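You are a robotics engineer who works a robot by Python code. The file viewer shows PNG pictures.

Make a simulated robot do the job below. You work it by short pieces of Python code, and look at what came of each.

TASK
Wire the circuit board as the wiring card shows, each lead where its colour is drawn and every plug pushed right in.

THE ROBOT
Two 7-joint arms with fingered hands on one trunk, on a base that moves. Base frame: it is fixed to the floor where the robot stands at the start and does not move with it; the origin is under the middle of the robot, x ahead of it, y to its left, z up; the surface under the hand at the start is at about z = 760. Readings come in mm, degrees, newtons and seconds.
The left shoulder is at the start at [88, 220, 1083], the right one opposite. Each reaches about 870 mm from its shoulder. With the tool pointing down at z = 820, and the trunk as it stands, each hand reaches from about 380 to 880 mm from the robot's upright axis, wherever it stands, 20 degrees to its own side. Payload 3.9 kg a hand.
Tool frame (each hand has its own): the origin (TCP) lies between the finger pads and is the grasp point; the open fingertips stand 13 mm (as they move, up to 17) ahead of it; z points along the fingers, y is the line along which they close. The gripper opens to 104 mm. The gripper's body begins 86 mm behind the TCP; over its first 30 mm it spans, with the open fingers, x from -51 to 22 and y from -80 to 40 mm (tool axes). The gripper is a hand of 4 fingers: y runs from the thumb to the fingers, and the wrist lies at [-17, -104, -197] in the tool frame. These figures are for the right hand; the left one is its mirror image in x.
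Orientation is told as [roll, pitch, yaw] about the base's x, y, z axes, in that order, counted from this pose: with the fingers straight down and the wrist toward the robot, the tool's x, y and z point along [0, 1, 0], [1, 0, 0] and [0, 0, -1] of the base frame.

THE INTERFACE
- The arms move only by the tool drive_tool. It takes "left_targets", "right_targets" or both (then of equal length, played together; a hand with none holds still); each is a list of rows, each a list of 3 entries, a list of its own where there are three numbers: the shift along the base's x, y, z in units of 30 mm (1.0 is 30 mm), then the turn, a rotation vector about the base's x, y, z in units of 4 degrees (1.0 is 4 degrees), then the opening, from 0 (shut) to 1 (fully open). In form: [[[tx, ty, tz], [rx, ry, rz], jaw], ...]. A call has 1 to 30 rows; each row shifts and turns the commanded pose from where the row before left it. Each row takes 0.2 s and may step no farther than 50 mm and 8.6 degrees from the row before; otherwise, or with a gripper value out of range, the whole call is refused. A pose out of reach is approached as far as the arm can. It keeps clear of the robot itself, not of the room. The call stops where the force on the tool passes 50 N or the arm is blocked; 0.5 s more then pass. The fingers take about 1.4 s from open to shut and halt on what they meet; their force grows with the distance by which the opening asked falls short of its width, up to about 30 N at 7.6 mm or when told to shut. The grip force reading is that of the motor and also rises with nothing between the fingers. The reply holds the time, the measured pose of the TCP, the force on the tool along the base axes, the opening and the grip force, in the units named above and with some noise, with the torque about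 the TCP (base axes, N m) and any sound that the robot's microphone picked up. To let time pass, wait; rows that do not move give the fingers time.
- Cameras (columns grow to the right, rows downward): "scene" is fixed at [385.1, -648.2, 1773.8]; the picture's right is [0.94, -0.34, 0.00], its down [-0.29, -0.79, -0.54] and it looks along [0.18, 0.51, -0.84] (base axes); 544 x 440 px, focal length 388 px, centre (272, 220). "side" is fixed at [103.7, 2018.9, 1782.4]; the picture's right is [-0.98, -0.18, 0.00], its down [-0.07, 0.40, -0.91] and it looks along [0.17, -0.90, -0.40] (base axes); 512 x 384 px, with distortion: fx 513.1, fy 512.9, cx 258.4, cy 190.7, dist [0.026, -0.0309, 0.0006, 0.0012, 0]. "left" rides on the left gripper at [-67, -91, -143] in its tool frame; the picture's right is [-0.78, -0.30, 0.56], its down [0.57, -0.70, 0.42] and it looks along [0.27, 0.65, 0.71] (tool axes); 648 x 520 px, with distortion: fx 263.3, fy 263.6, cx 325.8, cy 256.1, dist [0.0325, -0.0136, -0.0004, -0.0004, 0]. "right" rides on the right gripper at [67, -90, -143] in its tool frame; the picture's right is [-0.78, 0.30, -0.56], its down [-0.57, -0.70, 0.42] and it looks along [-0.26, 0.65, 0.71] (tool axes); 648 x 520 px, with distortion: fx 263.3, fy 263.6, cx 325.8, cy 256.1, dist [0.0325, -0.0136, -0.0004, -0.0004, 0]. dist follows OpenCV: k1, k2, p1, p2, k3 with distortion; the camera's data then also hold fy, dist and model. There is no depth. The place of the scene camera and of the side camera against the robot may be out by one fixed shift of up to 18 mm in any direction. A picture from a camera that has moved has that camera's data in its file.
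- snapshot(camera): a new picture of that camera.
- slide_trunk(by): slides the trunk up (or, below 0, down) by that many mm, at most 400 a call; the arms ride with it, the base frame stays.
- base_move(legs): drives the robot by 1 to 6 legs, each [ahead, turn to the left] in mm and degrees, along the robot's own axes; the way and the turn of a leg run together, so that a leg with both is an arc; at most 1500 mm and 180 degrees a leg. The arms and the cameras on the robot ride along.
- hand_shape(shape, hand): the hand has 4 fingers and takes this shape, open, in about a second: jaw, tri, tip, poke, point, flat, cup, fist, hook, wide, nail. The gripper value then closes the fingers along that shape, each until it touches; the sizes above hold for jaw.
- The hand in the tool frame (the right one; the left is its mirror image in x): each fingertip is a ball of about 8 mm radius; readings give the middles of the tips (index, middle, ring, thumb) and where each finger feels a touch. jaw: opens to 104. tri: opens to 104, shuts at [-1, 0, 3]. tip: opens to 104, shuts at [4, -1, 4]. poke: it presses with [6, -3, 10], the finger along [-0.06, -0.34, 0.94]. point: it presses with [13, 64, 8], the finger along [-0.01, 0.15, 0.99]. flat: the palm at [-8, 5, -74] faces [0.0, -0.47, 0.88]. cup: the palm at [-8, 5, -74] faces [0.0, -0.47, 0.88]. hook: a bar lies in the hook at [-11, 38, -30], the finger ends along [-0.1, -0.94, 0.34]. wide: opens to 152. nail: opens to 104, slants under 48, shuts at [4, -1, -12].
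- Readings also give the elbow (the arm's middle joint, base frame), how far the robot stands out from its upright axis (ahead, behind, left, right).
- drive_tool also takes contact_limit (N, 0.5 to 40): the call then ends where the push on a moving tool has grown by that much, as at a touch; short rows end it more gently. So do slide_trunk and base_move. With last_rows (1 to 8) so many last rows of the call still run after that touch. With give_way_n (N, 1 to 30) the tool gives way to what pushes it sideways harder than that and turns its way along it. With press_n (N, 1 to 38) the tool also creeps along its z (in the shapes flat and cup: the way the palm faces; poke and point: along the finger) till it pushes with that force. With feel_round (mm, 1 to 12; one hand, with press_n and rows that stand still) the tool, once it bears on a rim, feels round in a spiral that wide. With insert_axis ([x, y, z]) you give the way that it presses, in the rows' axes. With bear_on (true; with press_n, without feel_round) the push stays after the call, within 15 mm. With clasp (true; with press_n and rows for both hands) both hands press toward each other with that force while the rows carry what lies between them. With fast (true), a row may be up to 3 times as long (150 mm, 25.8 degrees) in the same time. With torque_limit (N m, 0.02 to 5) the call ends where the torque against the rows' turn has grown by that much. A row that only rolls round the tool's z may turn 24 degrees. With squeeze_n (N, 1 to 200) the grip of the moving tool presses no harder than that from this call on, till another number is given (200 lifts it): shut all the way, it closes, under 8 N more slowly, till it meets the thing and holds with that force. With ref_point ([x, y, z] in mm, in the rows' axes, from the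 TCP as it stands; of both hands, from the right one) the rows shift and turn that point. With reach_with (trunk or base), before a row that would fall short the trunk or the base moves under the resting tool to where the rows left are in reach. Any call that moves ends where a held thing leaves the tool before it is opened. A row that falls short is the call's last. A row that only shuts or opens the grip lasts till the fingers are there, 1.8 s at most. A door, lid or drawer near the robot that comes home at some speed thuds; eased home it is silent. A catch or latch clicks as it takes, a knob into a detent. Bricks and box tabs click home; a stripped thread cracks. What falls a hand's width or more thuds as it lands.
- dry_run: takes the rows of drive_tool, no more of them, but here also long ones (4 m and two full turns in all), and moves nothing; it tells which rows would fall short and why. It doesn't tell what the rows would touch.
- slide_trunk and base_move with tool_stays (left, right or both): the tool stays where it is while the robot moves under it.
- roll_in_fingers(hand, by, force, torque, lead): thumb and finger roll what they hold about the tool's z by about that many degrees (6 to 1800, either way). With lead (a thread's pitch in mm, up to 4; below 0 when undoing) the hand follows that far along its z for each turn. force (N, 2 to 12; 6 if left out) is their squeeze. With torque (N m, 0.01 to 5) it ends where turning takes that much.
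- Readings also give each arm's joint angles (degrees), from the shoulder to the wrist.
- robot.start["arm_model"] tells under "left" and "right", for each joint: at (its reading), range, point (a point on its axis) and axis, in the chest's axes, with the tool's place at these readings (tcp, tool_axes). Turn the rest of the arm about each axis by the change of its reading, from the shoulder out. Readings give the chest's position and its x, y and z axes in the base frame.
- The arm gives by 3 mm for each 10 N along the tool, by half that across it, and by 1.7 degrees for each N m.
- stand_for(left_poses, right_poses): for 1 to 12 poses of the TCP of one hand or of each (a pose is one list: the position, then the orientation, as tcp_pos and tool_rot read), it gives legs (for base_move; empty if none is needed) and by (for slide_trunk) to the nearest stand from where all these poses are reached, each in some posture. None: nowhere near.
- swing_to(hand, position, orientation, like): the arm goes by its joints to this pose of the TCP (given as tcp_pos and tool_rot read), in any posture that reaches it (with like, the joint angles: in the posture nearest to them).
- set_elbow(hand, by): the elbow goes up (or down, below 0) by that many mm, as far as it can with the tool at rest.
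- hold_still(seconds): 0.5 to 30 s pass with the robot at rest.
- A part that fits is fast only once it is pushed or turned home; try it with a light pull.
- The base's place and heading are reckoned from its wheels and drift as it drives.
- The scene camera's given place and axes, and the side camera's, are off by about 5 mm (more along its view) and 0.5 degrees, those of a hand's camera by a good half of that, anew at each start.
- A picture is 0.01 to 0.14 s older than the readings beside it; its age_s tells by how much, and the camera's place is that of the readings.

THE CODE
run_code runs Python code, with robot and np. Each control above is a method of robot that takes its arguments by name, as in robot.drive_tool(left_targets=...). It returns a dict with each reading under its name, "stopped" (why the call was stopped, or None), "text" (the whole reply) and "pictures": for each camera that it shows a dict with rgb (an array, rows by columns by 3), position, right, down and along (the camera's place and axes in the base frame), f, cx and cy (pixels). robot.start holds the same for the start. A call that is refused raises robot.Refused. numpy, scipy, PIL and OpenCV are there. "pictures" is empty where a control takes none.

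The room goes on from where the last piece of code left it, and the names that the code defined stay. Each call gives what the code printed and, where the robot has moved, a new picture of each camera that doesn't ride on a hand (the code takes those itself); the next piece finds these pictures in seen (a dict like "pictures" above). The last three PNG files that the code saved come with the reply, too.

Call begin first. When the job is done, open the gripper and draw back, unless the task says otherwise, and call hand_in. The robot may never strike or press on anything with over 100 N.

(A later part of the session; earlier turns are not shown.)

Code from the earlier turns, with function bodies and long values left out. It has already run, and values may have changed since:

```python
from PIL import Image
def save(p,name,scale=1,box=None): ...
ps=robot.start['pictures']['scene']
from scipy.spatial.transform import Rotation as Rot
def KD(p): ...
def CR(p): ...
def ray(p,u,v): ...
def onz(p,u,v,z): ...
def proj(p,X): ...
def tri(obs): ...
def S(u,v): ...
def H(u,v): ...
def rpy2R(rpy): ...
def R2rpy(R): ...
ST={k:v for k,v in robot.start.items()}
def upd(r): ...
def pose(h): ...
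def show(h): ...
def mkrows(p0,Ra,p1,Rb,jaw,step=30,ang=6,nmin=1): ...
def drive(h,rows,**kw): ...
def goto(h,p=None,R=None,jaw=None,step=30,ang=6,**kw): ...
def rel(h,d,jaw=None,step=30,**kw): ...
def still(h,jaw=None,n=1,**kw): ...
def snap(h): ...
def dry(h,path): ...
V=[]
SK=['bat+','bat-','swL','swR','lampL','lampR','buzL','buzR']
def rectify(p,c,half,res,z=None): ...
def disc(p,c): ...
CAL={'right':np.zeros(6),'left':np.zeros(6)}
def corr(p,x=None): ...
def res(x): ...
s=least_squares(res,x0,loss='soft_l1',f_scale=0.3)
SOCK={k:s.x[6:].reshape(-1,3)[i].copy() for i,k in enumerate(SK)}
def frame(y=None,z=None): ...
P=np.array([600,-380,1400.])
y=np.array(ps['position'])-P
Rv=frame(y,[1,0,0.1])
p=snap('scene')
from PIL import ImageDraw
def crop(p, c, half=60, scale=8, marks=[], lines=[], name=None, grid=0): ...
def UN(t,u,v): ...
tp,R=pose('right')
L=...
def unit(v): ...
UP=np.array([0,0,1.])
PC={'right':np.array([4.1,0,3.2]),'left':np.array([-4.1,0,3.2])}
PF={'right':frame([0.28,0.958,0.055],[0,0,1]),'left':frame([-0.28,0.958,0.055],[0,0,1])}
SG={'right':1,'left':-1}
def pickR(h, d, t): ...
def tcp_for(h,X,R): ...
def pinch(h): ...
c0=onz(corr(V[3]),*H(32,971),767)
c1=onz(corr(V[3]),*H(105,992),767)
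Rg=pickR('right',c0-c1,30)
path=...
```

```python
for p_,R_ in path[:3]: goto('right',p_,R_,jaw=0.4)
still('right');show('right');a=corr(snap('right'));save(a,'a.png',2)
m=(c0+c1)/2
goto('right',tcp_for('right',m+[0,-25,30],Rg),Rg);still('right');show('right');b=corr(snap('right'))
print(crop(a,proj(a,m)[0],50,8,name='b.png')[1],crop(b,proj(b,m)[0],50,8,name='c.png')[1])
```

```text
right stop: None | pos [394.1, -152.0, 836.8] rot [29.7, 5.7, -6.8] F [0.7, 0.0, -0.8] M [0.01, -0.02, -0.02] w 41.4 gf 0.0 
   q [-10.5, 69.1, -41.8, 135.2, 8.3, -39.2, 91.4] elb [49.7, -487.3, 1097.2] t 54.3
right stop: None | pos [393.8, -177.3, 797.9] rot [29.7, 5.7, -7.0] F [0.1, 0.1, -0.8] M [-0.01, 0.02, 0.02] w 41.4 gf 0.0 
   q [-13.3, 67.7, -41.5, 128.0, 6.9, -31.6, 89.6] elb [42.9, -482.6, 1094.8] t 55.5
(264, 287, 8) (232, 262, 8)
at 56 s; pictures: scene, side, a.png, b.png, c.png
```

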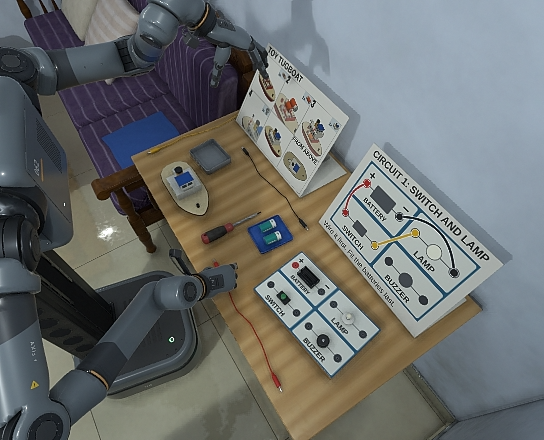

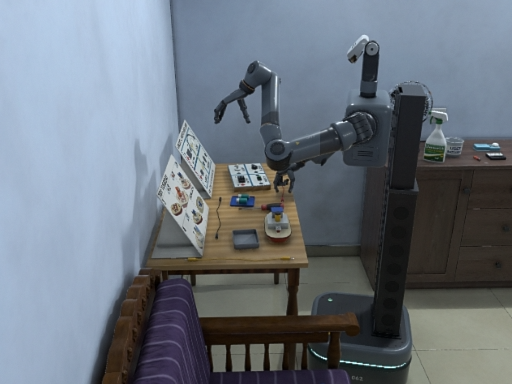

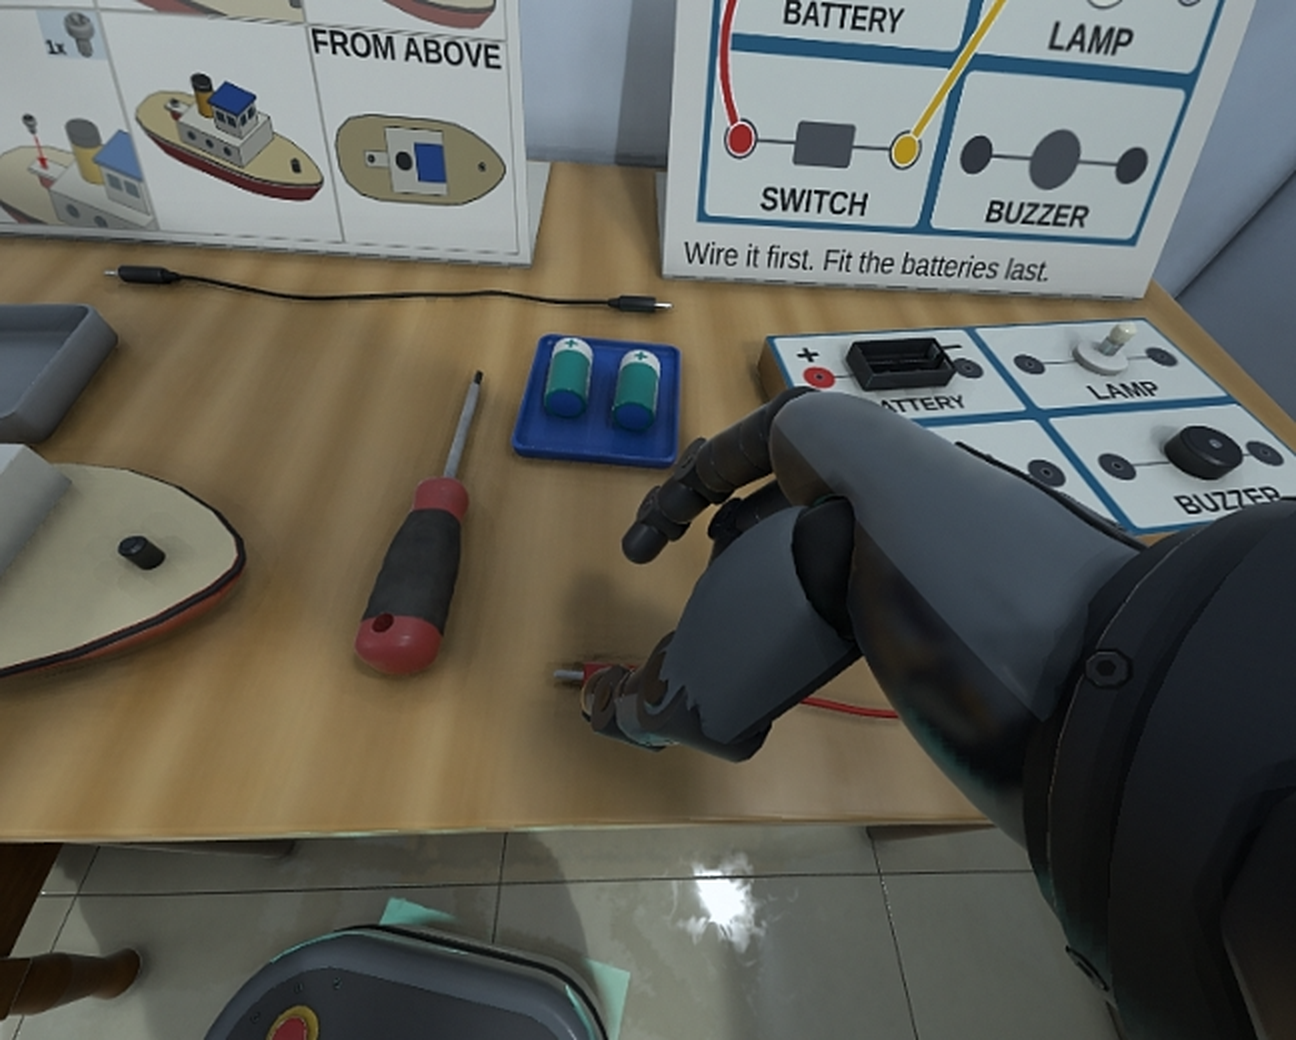

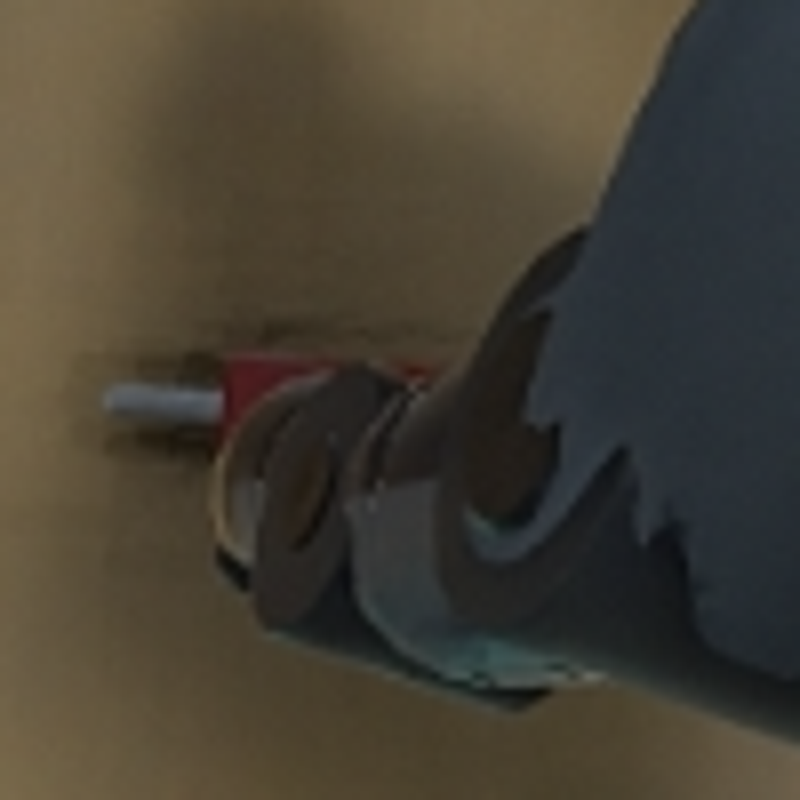

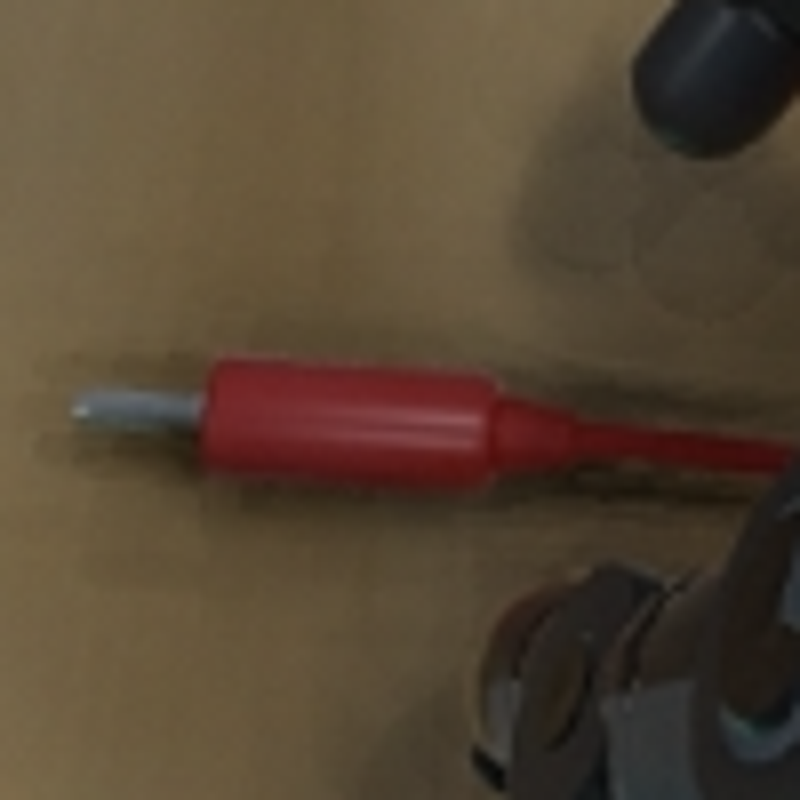

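```python
t=(232,262,8)
for z in (765,767,769):
    Q=[onz(b,*UN(t,*q),z) for q in[(72,407),(208,414),(493,433),(575,438)]];print(z,np.array(Q).ravel(),np.linalg.norm(np.diff(Q,axis=0),axis=1))
print(tri([(b,*UN(t,72,407)),(a,*UN((264,287,8),103,400)),(corr(V[3]),*H(31,971))]))
o,d1=ray(b,*UN(t,352,364));o,d2=ray(b,*UN(t,346,484));print(np.linalg.norm(d1-d2)*np.linalg.norm(Q[1]-o))
print(crop(corr(V[2]),(270,467),30,12,name='a.png')[1])
```

```text
765 [ 387.33 -115.95  765.    389.5  -128.92  765.    393.69 -156.57  765.    394.96 -164.59  765.  ] [13.15 27.97  8.12]
767 [ 386.6  -116.62  767.    388.75 -129.46  767.    392.9  -156.84  767.    394.16 -164.77  767.  ] [13.02 27.69  8.04]
769 [ 385.87 -117.29  769.    387.99 -130.    769.    392.1  -157.1   769.    393.35 -164.95  769.  ] [12.89 27.41  7.95]
(array([ 389.11, -113.6 ,  759.01]), [0.5, 1.1, 1.1])
11.404259493908489
(240, 437, 12)
at 56 s; pictures: a.png
```

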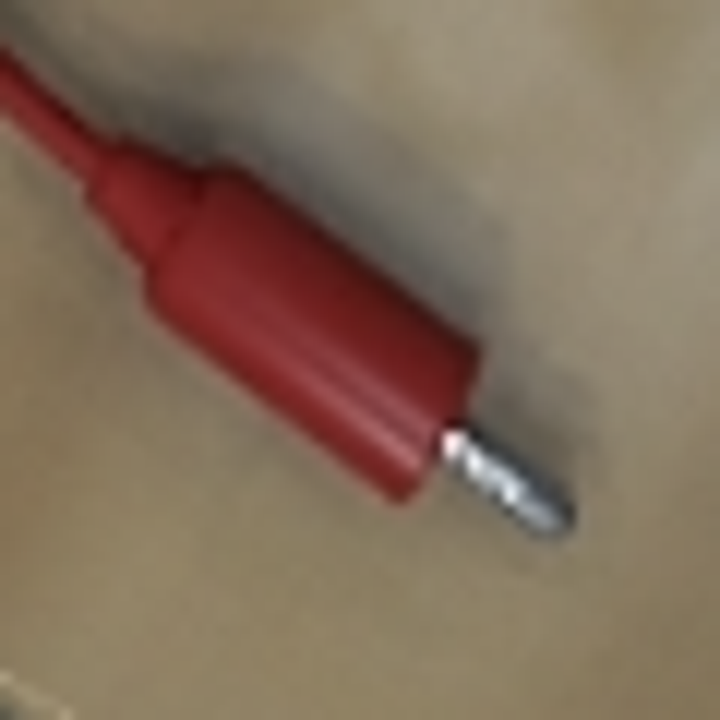

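```python
def goexact(h,p,R,n=2,**kw):
    for i in range(n):
        r=goto(h,p,R,**kw)
        if r['stopped']:return r
        p0,Ra=pose(h)
        if np.linalg.norm(p0-p)<0.5 and np.degrees(Rot.from_matrix(R@Ra.T).magnitude())<0.4:break
    return r
fr=np.array([389.5,-128.9,765.5]);d=unit([-4.19,27.65,0]);g=fr-16*d
Rg=pickR('right',d,32)
goexact('right',tcp_for('right',g+[0,0,18],Rg),Rg,jaw=0.3);show('right')
r=rel('right',[0,0,-20],step=1.5,contact_limit=2.5);print(r['text']);print(pinch('right'))
a=corr(snap('right'));crop(a,(320,305),70,7,name='a.png')
```

```text
right stop: None | pos [390.9, -149.7, 785.2] rot [31.7, 5.8, -6.7] F [-0.2, 0.0, 0.4] M [0.03, 0.01, -0.01] w 30.8 gf 0.0 
   q [-12.5, 61.7, -43.9, 126.0, 4.3, -32.6, 88.9] elb [38.9, -464.7, 1068.0] t 57.1
STOPPED: stopped in row 13 (right hand): the force on the tool changed by as much as was asked; the commanded pose now lies on the row's line, as far along as the tool got
time_s: 60.2
left_tcp_pos: [567.6, 79.4, 1201.5]
left_tool_rot: [0.1, 0.1, 0.0]
left_ft_force: [0.5, 0.8, -0.3]
left_moment: [0.03, 0.0, -0.01]
left_width: 103.8
left_finger_force: 0.0
left_shape: jaw
left_fingertips: [[-12.4, 58.5, 3.1], [11.0, 60.0, 4.5], [35.0, 60.8, 0.7], [0.3, -59.7, 1.2]]
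left_joint angles: [62.9, 35.3, -29.0, 114.9, 44.3, -115.2, 58.1]
left_elbow: [349.3, 323.6, 1155.6]
right_tcp_pos: [393.1, -149.6, 771.8]
right_tool_rot: [31.7, 5.8, -6.6]
right_ft_force: [0.6, -0.2, 0.6]
right_moment: [-0.02, -0.04, -0.01]
right_width: 31.1
right_finger_force: 0.0
right_shape: tip
right_fingertips: [[9.5, 22.5, 4.1], [-11.6, -3.6, -44.9], [-29.9, -7.3, -54.2], [-0.1, -24.4, 3.2]]
right_touch: [[3.7, 23.7, 12.4], -, -, -]
right_joint angles: [-12.4, 59.8, -44.5, 123.2, 3.5, -31.1, 88.1]
right_elbow: [37.5, -462.5, 1060.1]
right joints allow a turn about the tool's z of: [120.0, -360.0]
trunk travel left (down, up): [-674.0, 266.0]
robot x, y, heading: [0.9, 0.1, 0.1]
stands out: [645.0, 235.0, 397.0, 541.0]
chest position: [1.4, -0.1, 1220.8]
chest axes: [[1.0, 0.0, 0.0], [0.0, 1.0, 0.0001], [0.0, -0.0001, 1.0]]
stopped in row 13 (right hand): the force on the tool changed by as much as was asked; the commanded pose now lies on the row's line, as far along as the tool got
[ 393.64 -144.46  771.23]
at 60 s; pictures: scene, side, a.png
```

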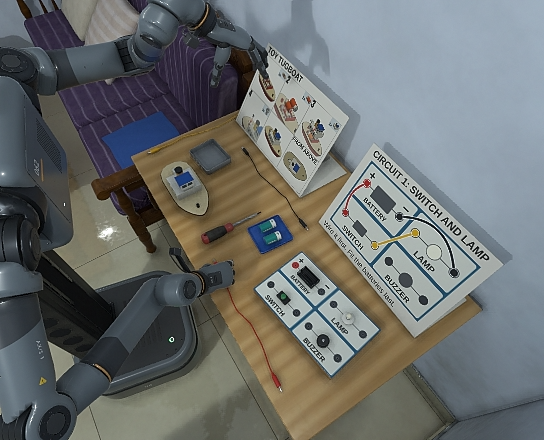

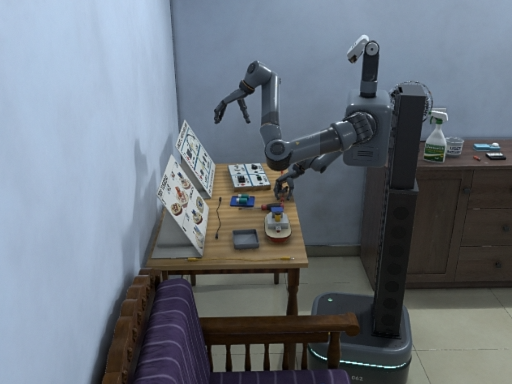

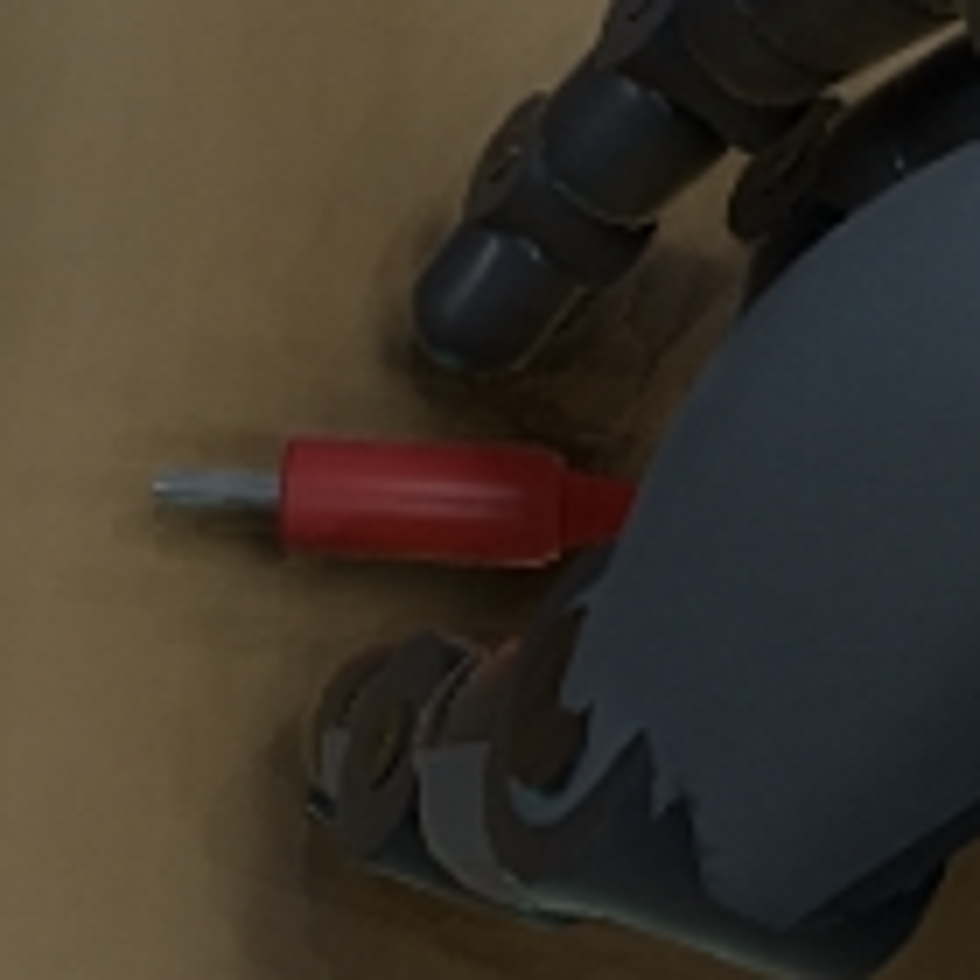

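```python
print(onz(a,*UN((250,235,7),283,495),766.7),onz(a,*UN((250,235,7),560,510),766.7))
rel('right',[-1.5,0,0]);
r=still('right',0.18);print(r['right_fingertips'],r.get('right_touch'));show('right')
r=still('right',0.0,squeeze_n=8);r=still('right',0.0,n=3);print(r['right_fingertips'],r.get('right_touch'));show('right');print(pinch('right'))
a=corr(snap('right'));crop(a,(320,305),70,7,name='a.png')
```

```text
[ 391.33 -127.35  766.7 ] [ 395.67 -155.09  766.7 ]
[[6.8, 7.5, 2.1], [-11.1, -2.8, -51.4], [-29.9, -6.8, -60.0], [1.2, -8.2, -0.1]] [[2.8, 4.4, 4.8], None, None, [-0.2, -2.8, 6.2]]
right stop: None | pos [391.7, -150.0, 773.1] rot [31.6, 5.8, -6.7] F [-0.3, -0.7, 3.9] M [0.01, 0.01, 0.01] w 13.9 gf 2.7 
   q [-12.8, 60.0, -44.3, 123.6, 3.3, -31.1, 88.2] elb [35.1, -463.4, 1060.7] t 62.0
STOPPED: stopped in row 1 (right hand): the held thing left the tool; the commanded pose is now the measured one
[[8.0, 10.4, 3.4], [-11.1, -3.0, -54.7], [-30.1, -5.8, -61.2], [-0.1, -11.0, 1.9]] [[4.5, 6.7, 6.5], None, None, [1.0, -5.8, 6.1]]
right stop: None | pos [389.9, -150.3, 770.3] rot [31.7, 5.8, -6.7] F [-0.2, -0.5, 1.9] M [0.03, -0.03, 0.03] w 13.2 gf 3.2 
   q [-12.8, 59.9, -44.4, 123.5, 3.3, -31.1, 88.2] elb [36.0, -461.8, 1060.6] t 63.6
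[ 390.45 -145.16  769.73]
at 64 s; pictures: scene, side, a.png
```

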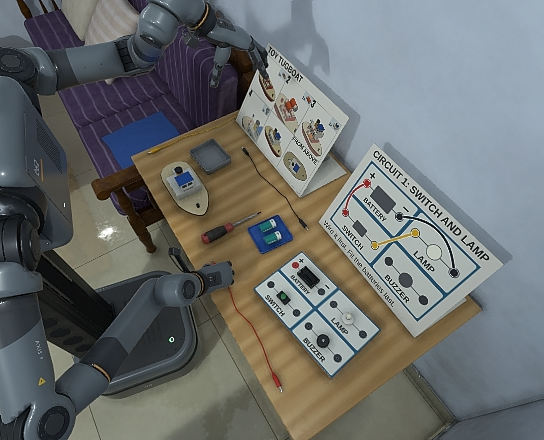

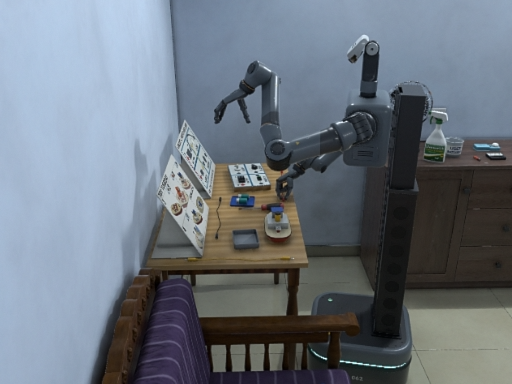

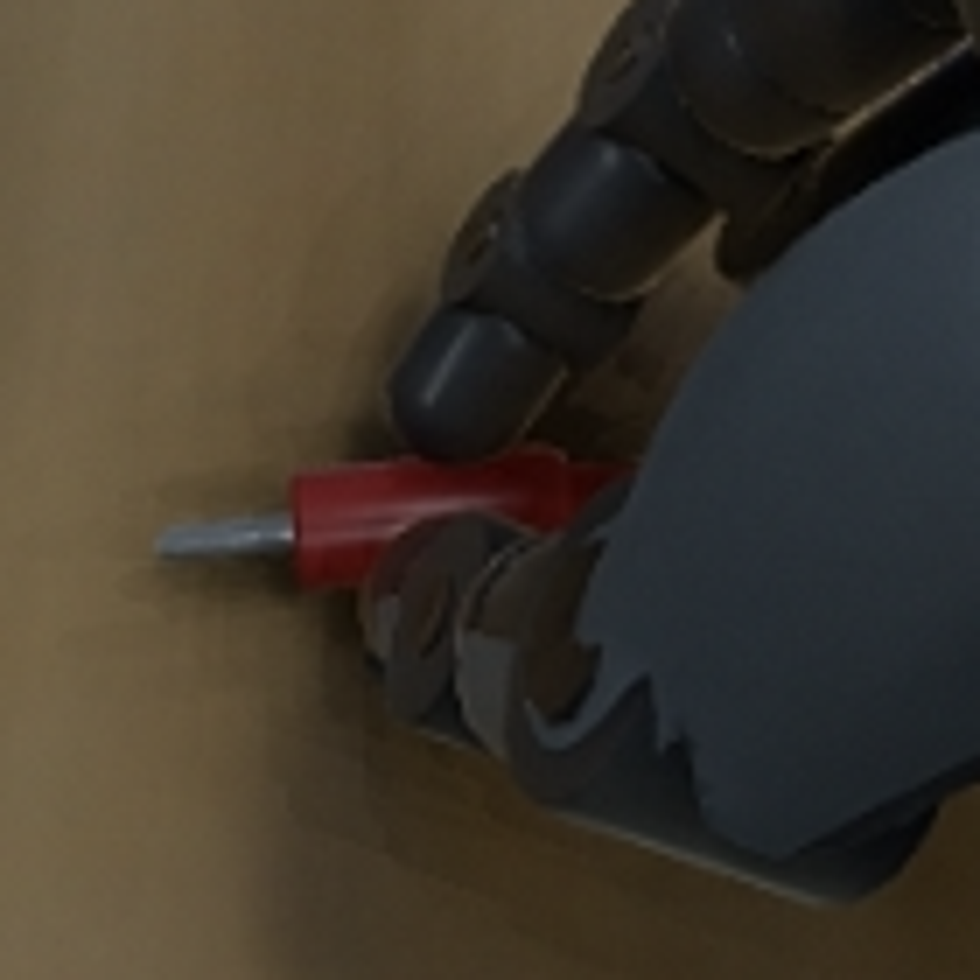

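```python
def fing(h):
    p,R=pose(h);T=ST.get(h+'_touch')
    print('  tips',ST[h+'_fingertips'][0],ST[h+'_fingertips'][3],'touch',T,'world',[None if t is None else np.round(p+R@np.array(t),1).tolist() for t in (T or [])])
def upd(r):
    for h in('left','right'):
        if h+'_tcp_pos' in r: ST[h+'_touch']=None
    for k,v in r.items():
        if k not in('pictures',): ST[k]=v
    return r
fing('right')
r=still('right',0.0,n=5,squeeze_n=15);show('right');fing('right')
r=still('right',0.0,n=5);show('right');fing('right')
a=corr(snap('right'));crop(a,(320,305),70,7,name='a.png')
```

```text
tips [8.0, 10.4, 3.4] [-0.1, -11.0, 1.9] touch [[4.5, 6.7, 6.5], None, None, [1.0, -5.8, 6.1]] world [[397.0, -143.8, 766.5], None, None, [384.2, -145.5, 766.2]]
right stop: None | pos [389.8, -150.3, 770.3] rot [31.6, 5.8, -6.6] F [0.5, 0.1, 1.8] M [0.01, 0.02, 0.01] w 12.7 gf 4.9 
   q [-12.8, 60.0, -44.4, 123.5, 3.3, -31.1, 88.2] elb [36.4, -462.1, 1061.2] t 64.9
  tips [8.2, 9.2, 2.9] [0.4, -10.5, 2.4] touch [[4.0, 6.1, 5.3], None, None, [1.4, -5.2, 5.5]] world [[396.3, -144.8, 767.3], None, None, [384.7, -145.6, 766.9]]
right stop: None | pos [389.8, -150.3, 770.3] rot [31.6, 5.8, -6.6] F [0.2, -0.4, 1.7] M [0.05, 0.02, -0.01] w 12.7 gf 5.0 
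   q [-12.8, 60.0, -44.4, 123.5, 3.3, -31.1, 88.2] elb [36.9, -463.0, 1063.1] t 66.0
  tips [8.2, 9.2, 2.9] [0.4, -10.5, 2.4] touch [[3.8, 6.2, 6.1], None, None, [1.2, -4.3, 6.2]] world [[396.3, -144.6, 766.5], None, None, [385.6, -145.5, 766.1]]
at 66 s; pictures: scene, side, a.png
```

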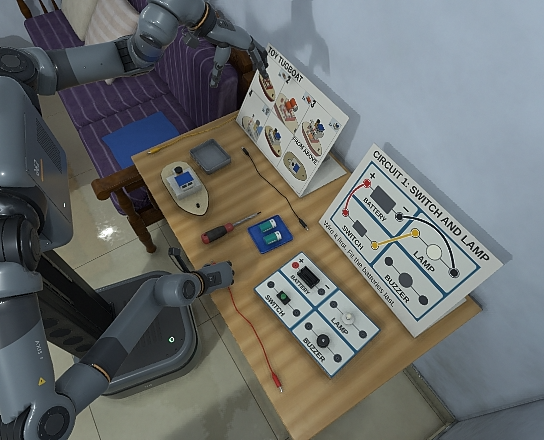

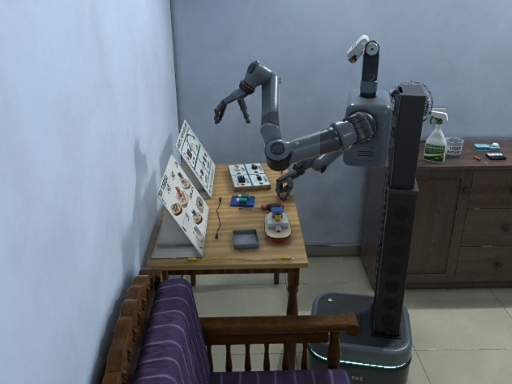

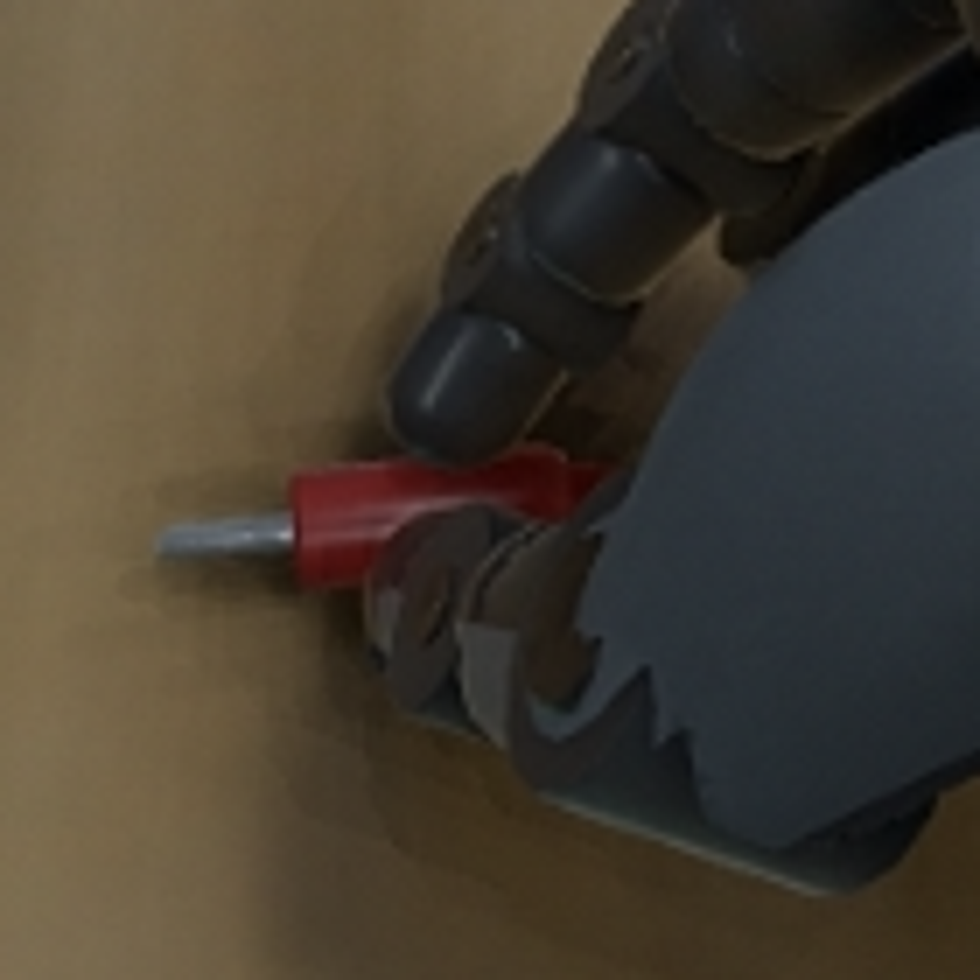

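```python
rel('right',[0,0,25],step=4);show('right');fing('right')
a=corr(snap('right'));crop(a,(320,305),70,7,name='a.png')
r=still('right',0.0,n=5,squeeze_n=25);show('right');fing('right')
a=corr(snap('right'));crop(a,(320,305),70,7,name='b.png')
```

```text
STOPPED: stopped in row 4 (right hand): the held thing left the tool; the commanded pose is now the measured one
right stop: stopped in row 4 (right hand): the held thing left the tool; the commanded pose is now the measured one | pos [392.4, -150.9, 779.4] rot [31.6, 5.8, -6.6] F [0.8, -0.1, -0.1] M [0.0, -0.03, 0.0] w 0.1 gf 7.4 
   q [-12.9, 60.9, -43.9, 124.9, 4.0, -31.8, 88.2] elb [34.5, -462.1, 1064.3] t 67.2
  tips [7.8, 6.0, 3.8] [-0.2, -7.7, 2.8] touch None world []
right stop: None | pos [392.4, -150.9, 779.5] rot [31.6, 5.8, -6.6] F [-0.3, -0.2, -1.2] M [0.03, 0.0, 0.03] w 0.1 gf 7.4 
   q [-12.9, 60.9, -43.9, 124.9, 4.0, -31.8, 88.3] elb [34.5, -462.1, 1064.3] t 68.7
  tips [5.4, -3.2, 0.8] [-4.0, 1.8, 0.2] touch None world []
at 69 s; pictures: scene, side, a.png, b.png
```

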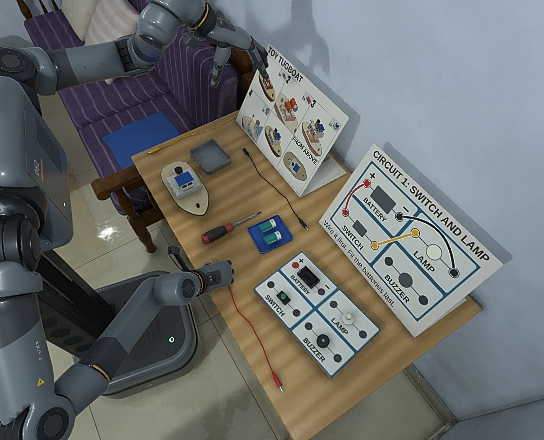

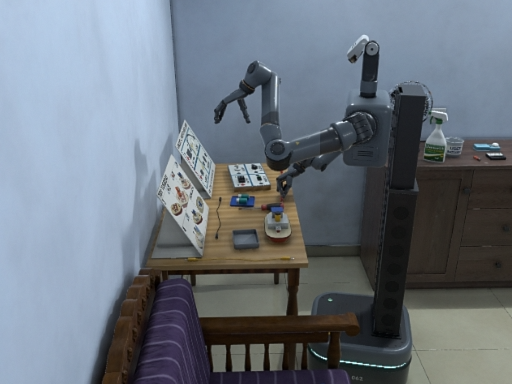

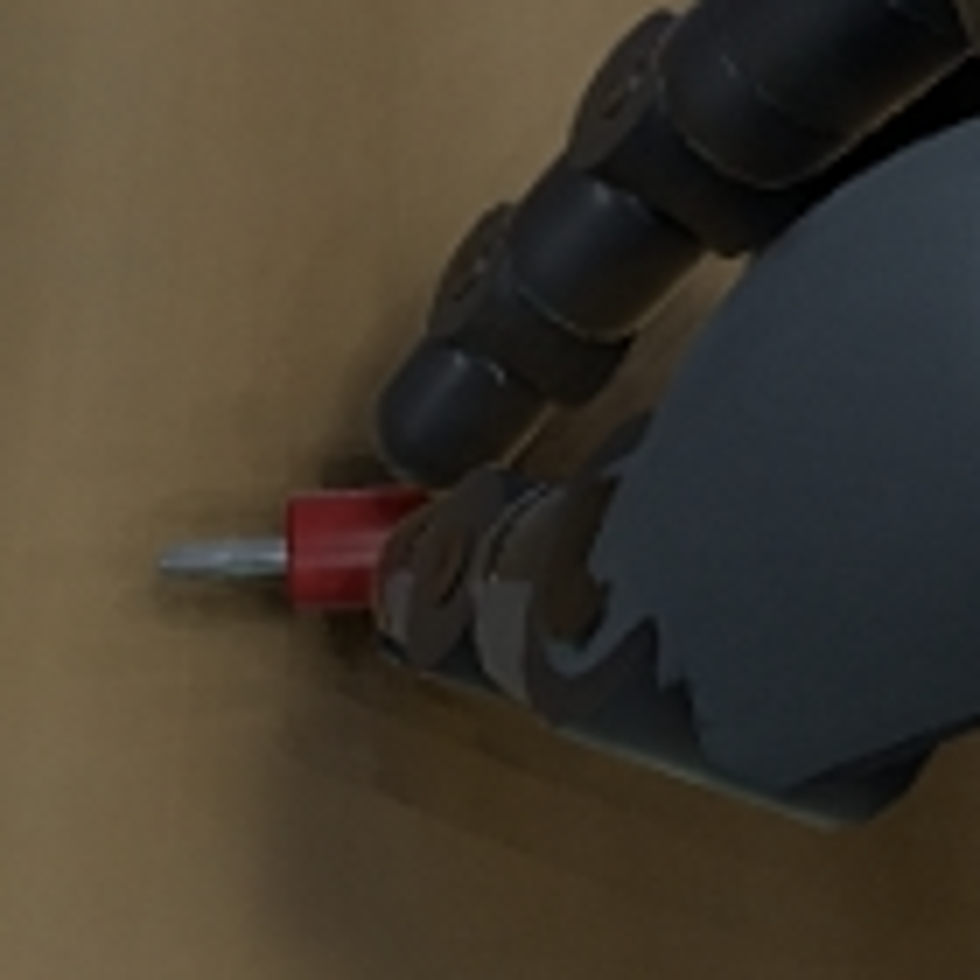

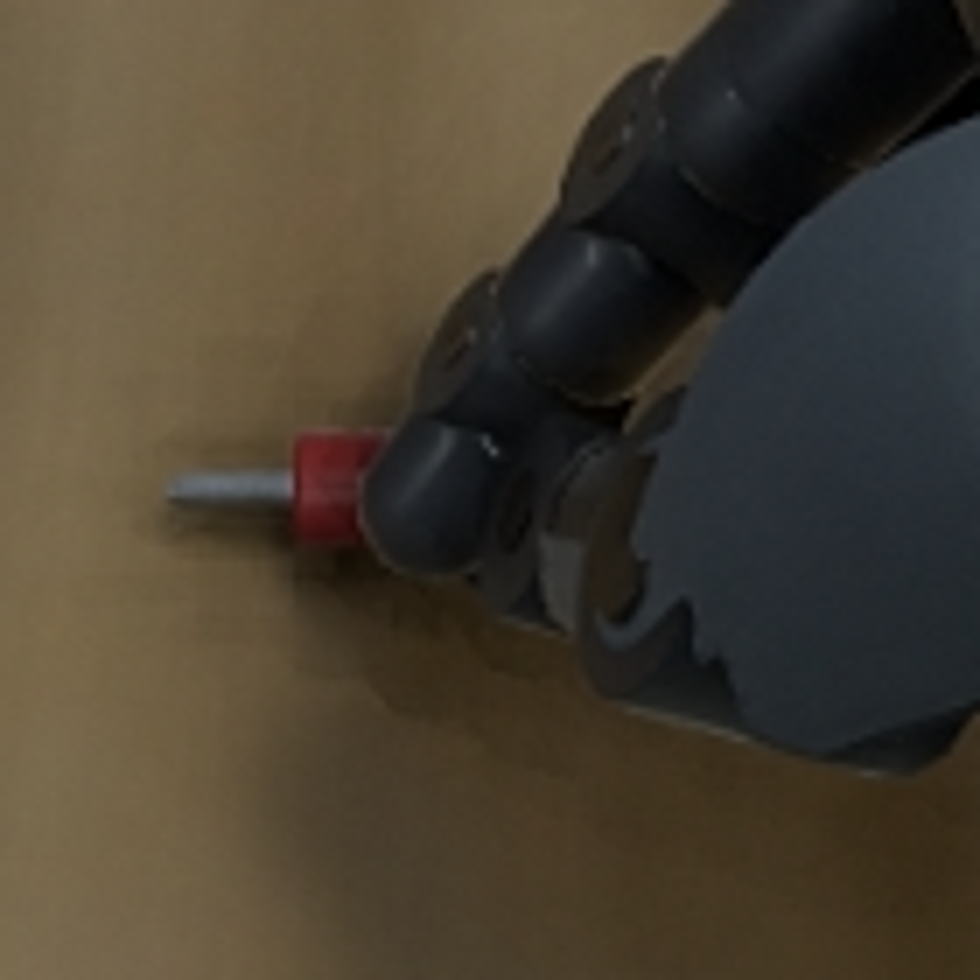

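```python
still('right',0.3);rel('right',[0,0,45],step=10)
upd(robot.hand_shape(shape='nail',hand='right'))
for j in (0.45,0.35,0.25,0.2,0.12,0.25):
    r=still('right',j,n=4);print(j,r['right_fingertips'],r['right_width'],r['right_finger_force'])
rel('right',[0,-25,-10]);still('right')
a=corr(snap('right'));print(crop(a,(310,305),70,7,name='a.png')[1])
```

```text
0.45 [[11.1, 30.0, -12.0], [-11.2, -2.9, -45.8], [-29.7, -7.1, -53.9], [1.0, -31.6, -13.2]] 47.4 0.2
0.35 [[9.1, 25.0, -12.3], [-11.2, -2.9, -45.8], [-29.7, -7.1, -53.9], [1.7, -26.3, -12.8]] 36.4 0.0
0.25 [[8.7, 20.0, -12.1], [-10.4, -4.5, -46.3], [-29.7, -7.1, -53.9], [1.1, -20.9, -12.7]] 25.6 0.1
0.2 [[9.4, 16.5, -12.1], [-10.4, -4.5, -46.3], [-29.7, -7.1, -53.9], [0.6, -18.7, -13.3]] 21.2 0.1
0.12 [[8.5, 12.7, -11.5], [-10.6, -2.6, -45.6], [-29.7, -7.1, -53.9], [-0.4, -15.5, -13.4]] 11.3 0.2
0.25 [[9.8, 20.5, -12.2], [-10.6, -2.6, -45.6], [-29.7, -7.1, -53.9], [0.1, -21.3, -13.2]] 25.7 0.0
(240, 235, 7)
at 82 s; pictures: scene, side, a.png
```

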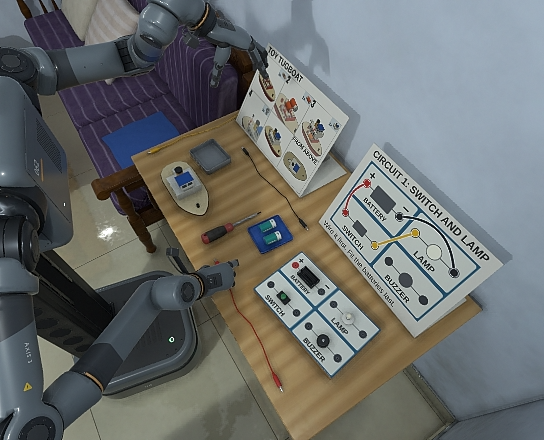

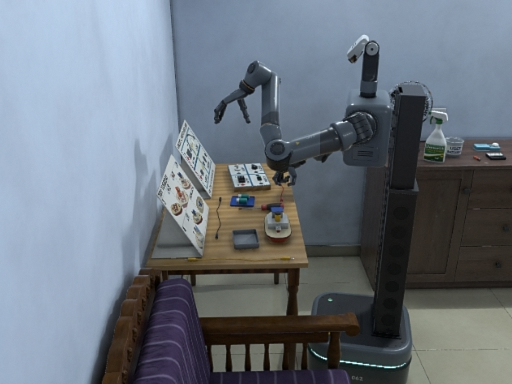

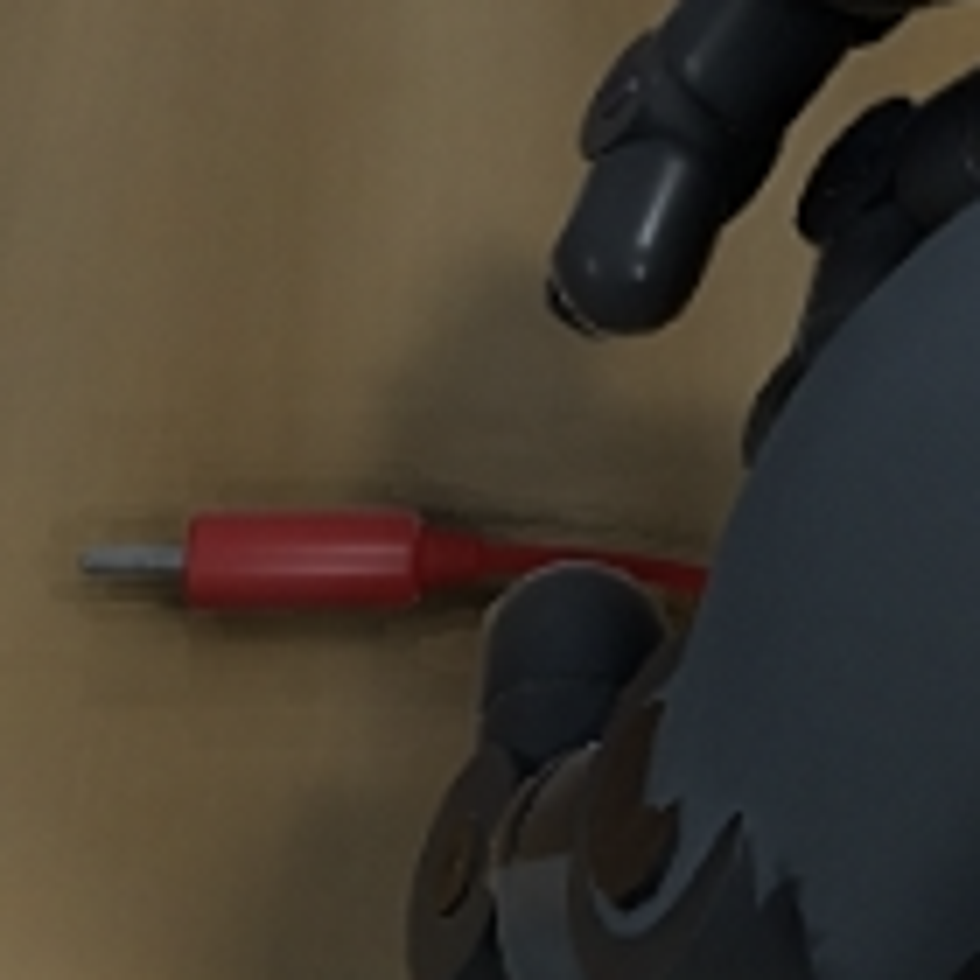

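```python
Rr=rpy2R([45,0,0]);Pr=np.array([520,-260,1000.])
goto('right',pose('right')[0]+[0,0,80]);goto('right',Pr,Rr);still('right');show('right')
a=corr(snap('right'));o,dv=ray(a,150,260)
Pl=o+dv*135;z=unit(np.cross(np.cross(dv,[0,-0.5,-0.85]),dv));Rl=np.c_[dv,np.cross(z,dv),z]
print(Pl,R2rpy(Rl),dry('left',[(Pl-Rl[:,2]*100,Rl),(Pl,Rl)])['text'])
```

```text
right stop: None | pos [519.8, -262.0, 999.3] rot [45.0, -0.2, 0.1] F [-0.4, -0.2, 0.3] M [-0.02, 0.0, 0.02] w 25.6 gf 0.0 
   q [17.8, 102.8, -33.9, 122.6, 127.0, -16.9, 18.8] elb [110.8, -507.3, 1277.1] t 85.9
[ 475.23 -212.72 1080.73] [-31.13 -10.75 -18.83] every row is in reach
left fingertips at the last pose, as now bent (base frame): [[525.0, -241.0, 1096.0], [535.0, -224.0, 1084.0], [543.0, -203.0, 1075.0], [419.0, -193.0, 1069.0]]
at 86 s; pictures: scene, side
```

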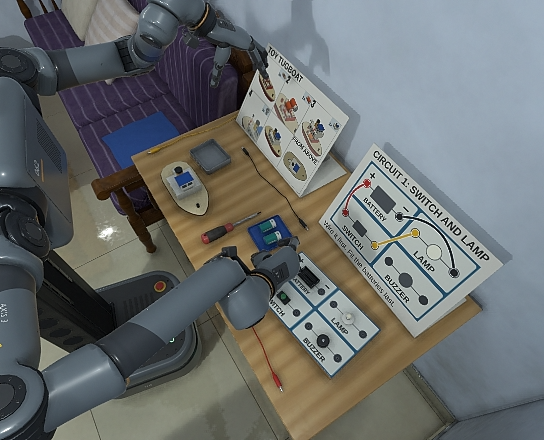

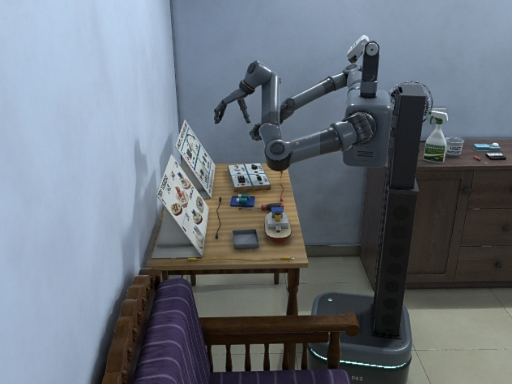

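```python
upd(robot.hand_shape(shape='nail',hand='left'));still('left',0.12,n=4)
goto('left',Pl-Rl[:,2]*100,Rl);goexact('left',Pl,Rl);still('left');show('left')
def toolview(name,h='left',cam='right',xs=-4):
    a=corr(snap(cam));tp,R=pose(h)
    L=[[tp+R@[xs,y,z] for z in(-40,20)] for y in range(-40,41,10)]+[[tp+R@[xs,y,z] for y in(-40,40)] for z in range(-40,21,10)]
    crop(a,proj(a,tp+R@[xs,0,-12])[0],110,5,marks=[tp+R@np.array(t) for t in ST[h+'_fingertips']],lines=L,name=name);print(ST[h+'_fingertips'],ST[h+'_width'])
toolview('a.png')
goto('left',Pl-Rl[:,2]*40,Rl);upd(robot.hand_shape(shape='tip',hand='left'));still('left',0.3,n=4);still('left',0.12,n=4);goto('left',Pl,Rl);toolview('b.png')
goto('left',Pl-Rl[:,2]*40,Rl);upd(robot.hand_shape(shape='tri',hand='left'));still('left',0.3,n=4);still('left',0.12,n=4);goto('left',Pl,Rl);toolview('c.png')
```

```text
left stop: None | pos [476.4, -212.7, 1080.1] rot [-31.3, -10.8, -18.9] F [-0.2, -0.1, -0.2] M [0.02, 0.01, 0.02] w 13.2 gf 0.1 
   q [53.7, 19.7, -59.1, 115.8, 23.2, -68.8, 82.5] elb [331.1, 253.9, 1073.6] t 94.1
[[-7.3, 13.2, -12.2], [11.7, -2.6, -45.8], [29.7, -7.1, -54.2], [-1.1, -14.6, -13.0]] 13.2
[[-8.3, 12.8, 4.2], [11.7, -2.6, -45.8], [29.7, -7.1, -54.2], [1.3, -14.7, 3.0]] 12.9
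[[-7.9, 15.1, 3.8], [10.8, 14.3, 4.3], [29.7, -7.1, -54.2], [0.2, -15.7, 3.4]] 11.4
at 107 s; pictures: scene, side, a.png, b.png, c.png
```

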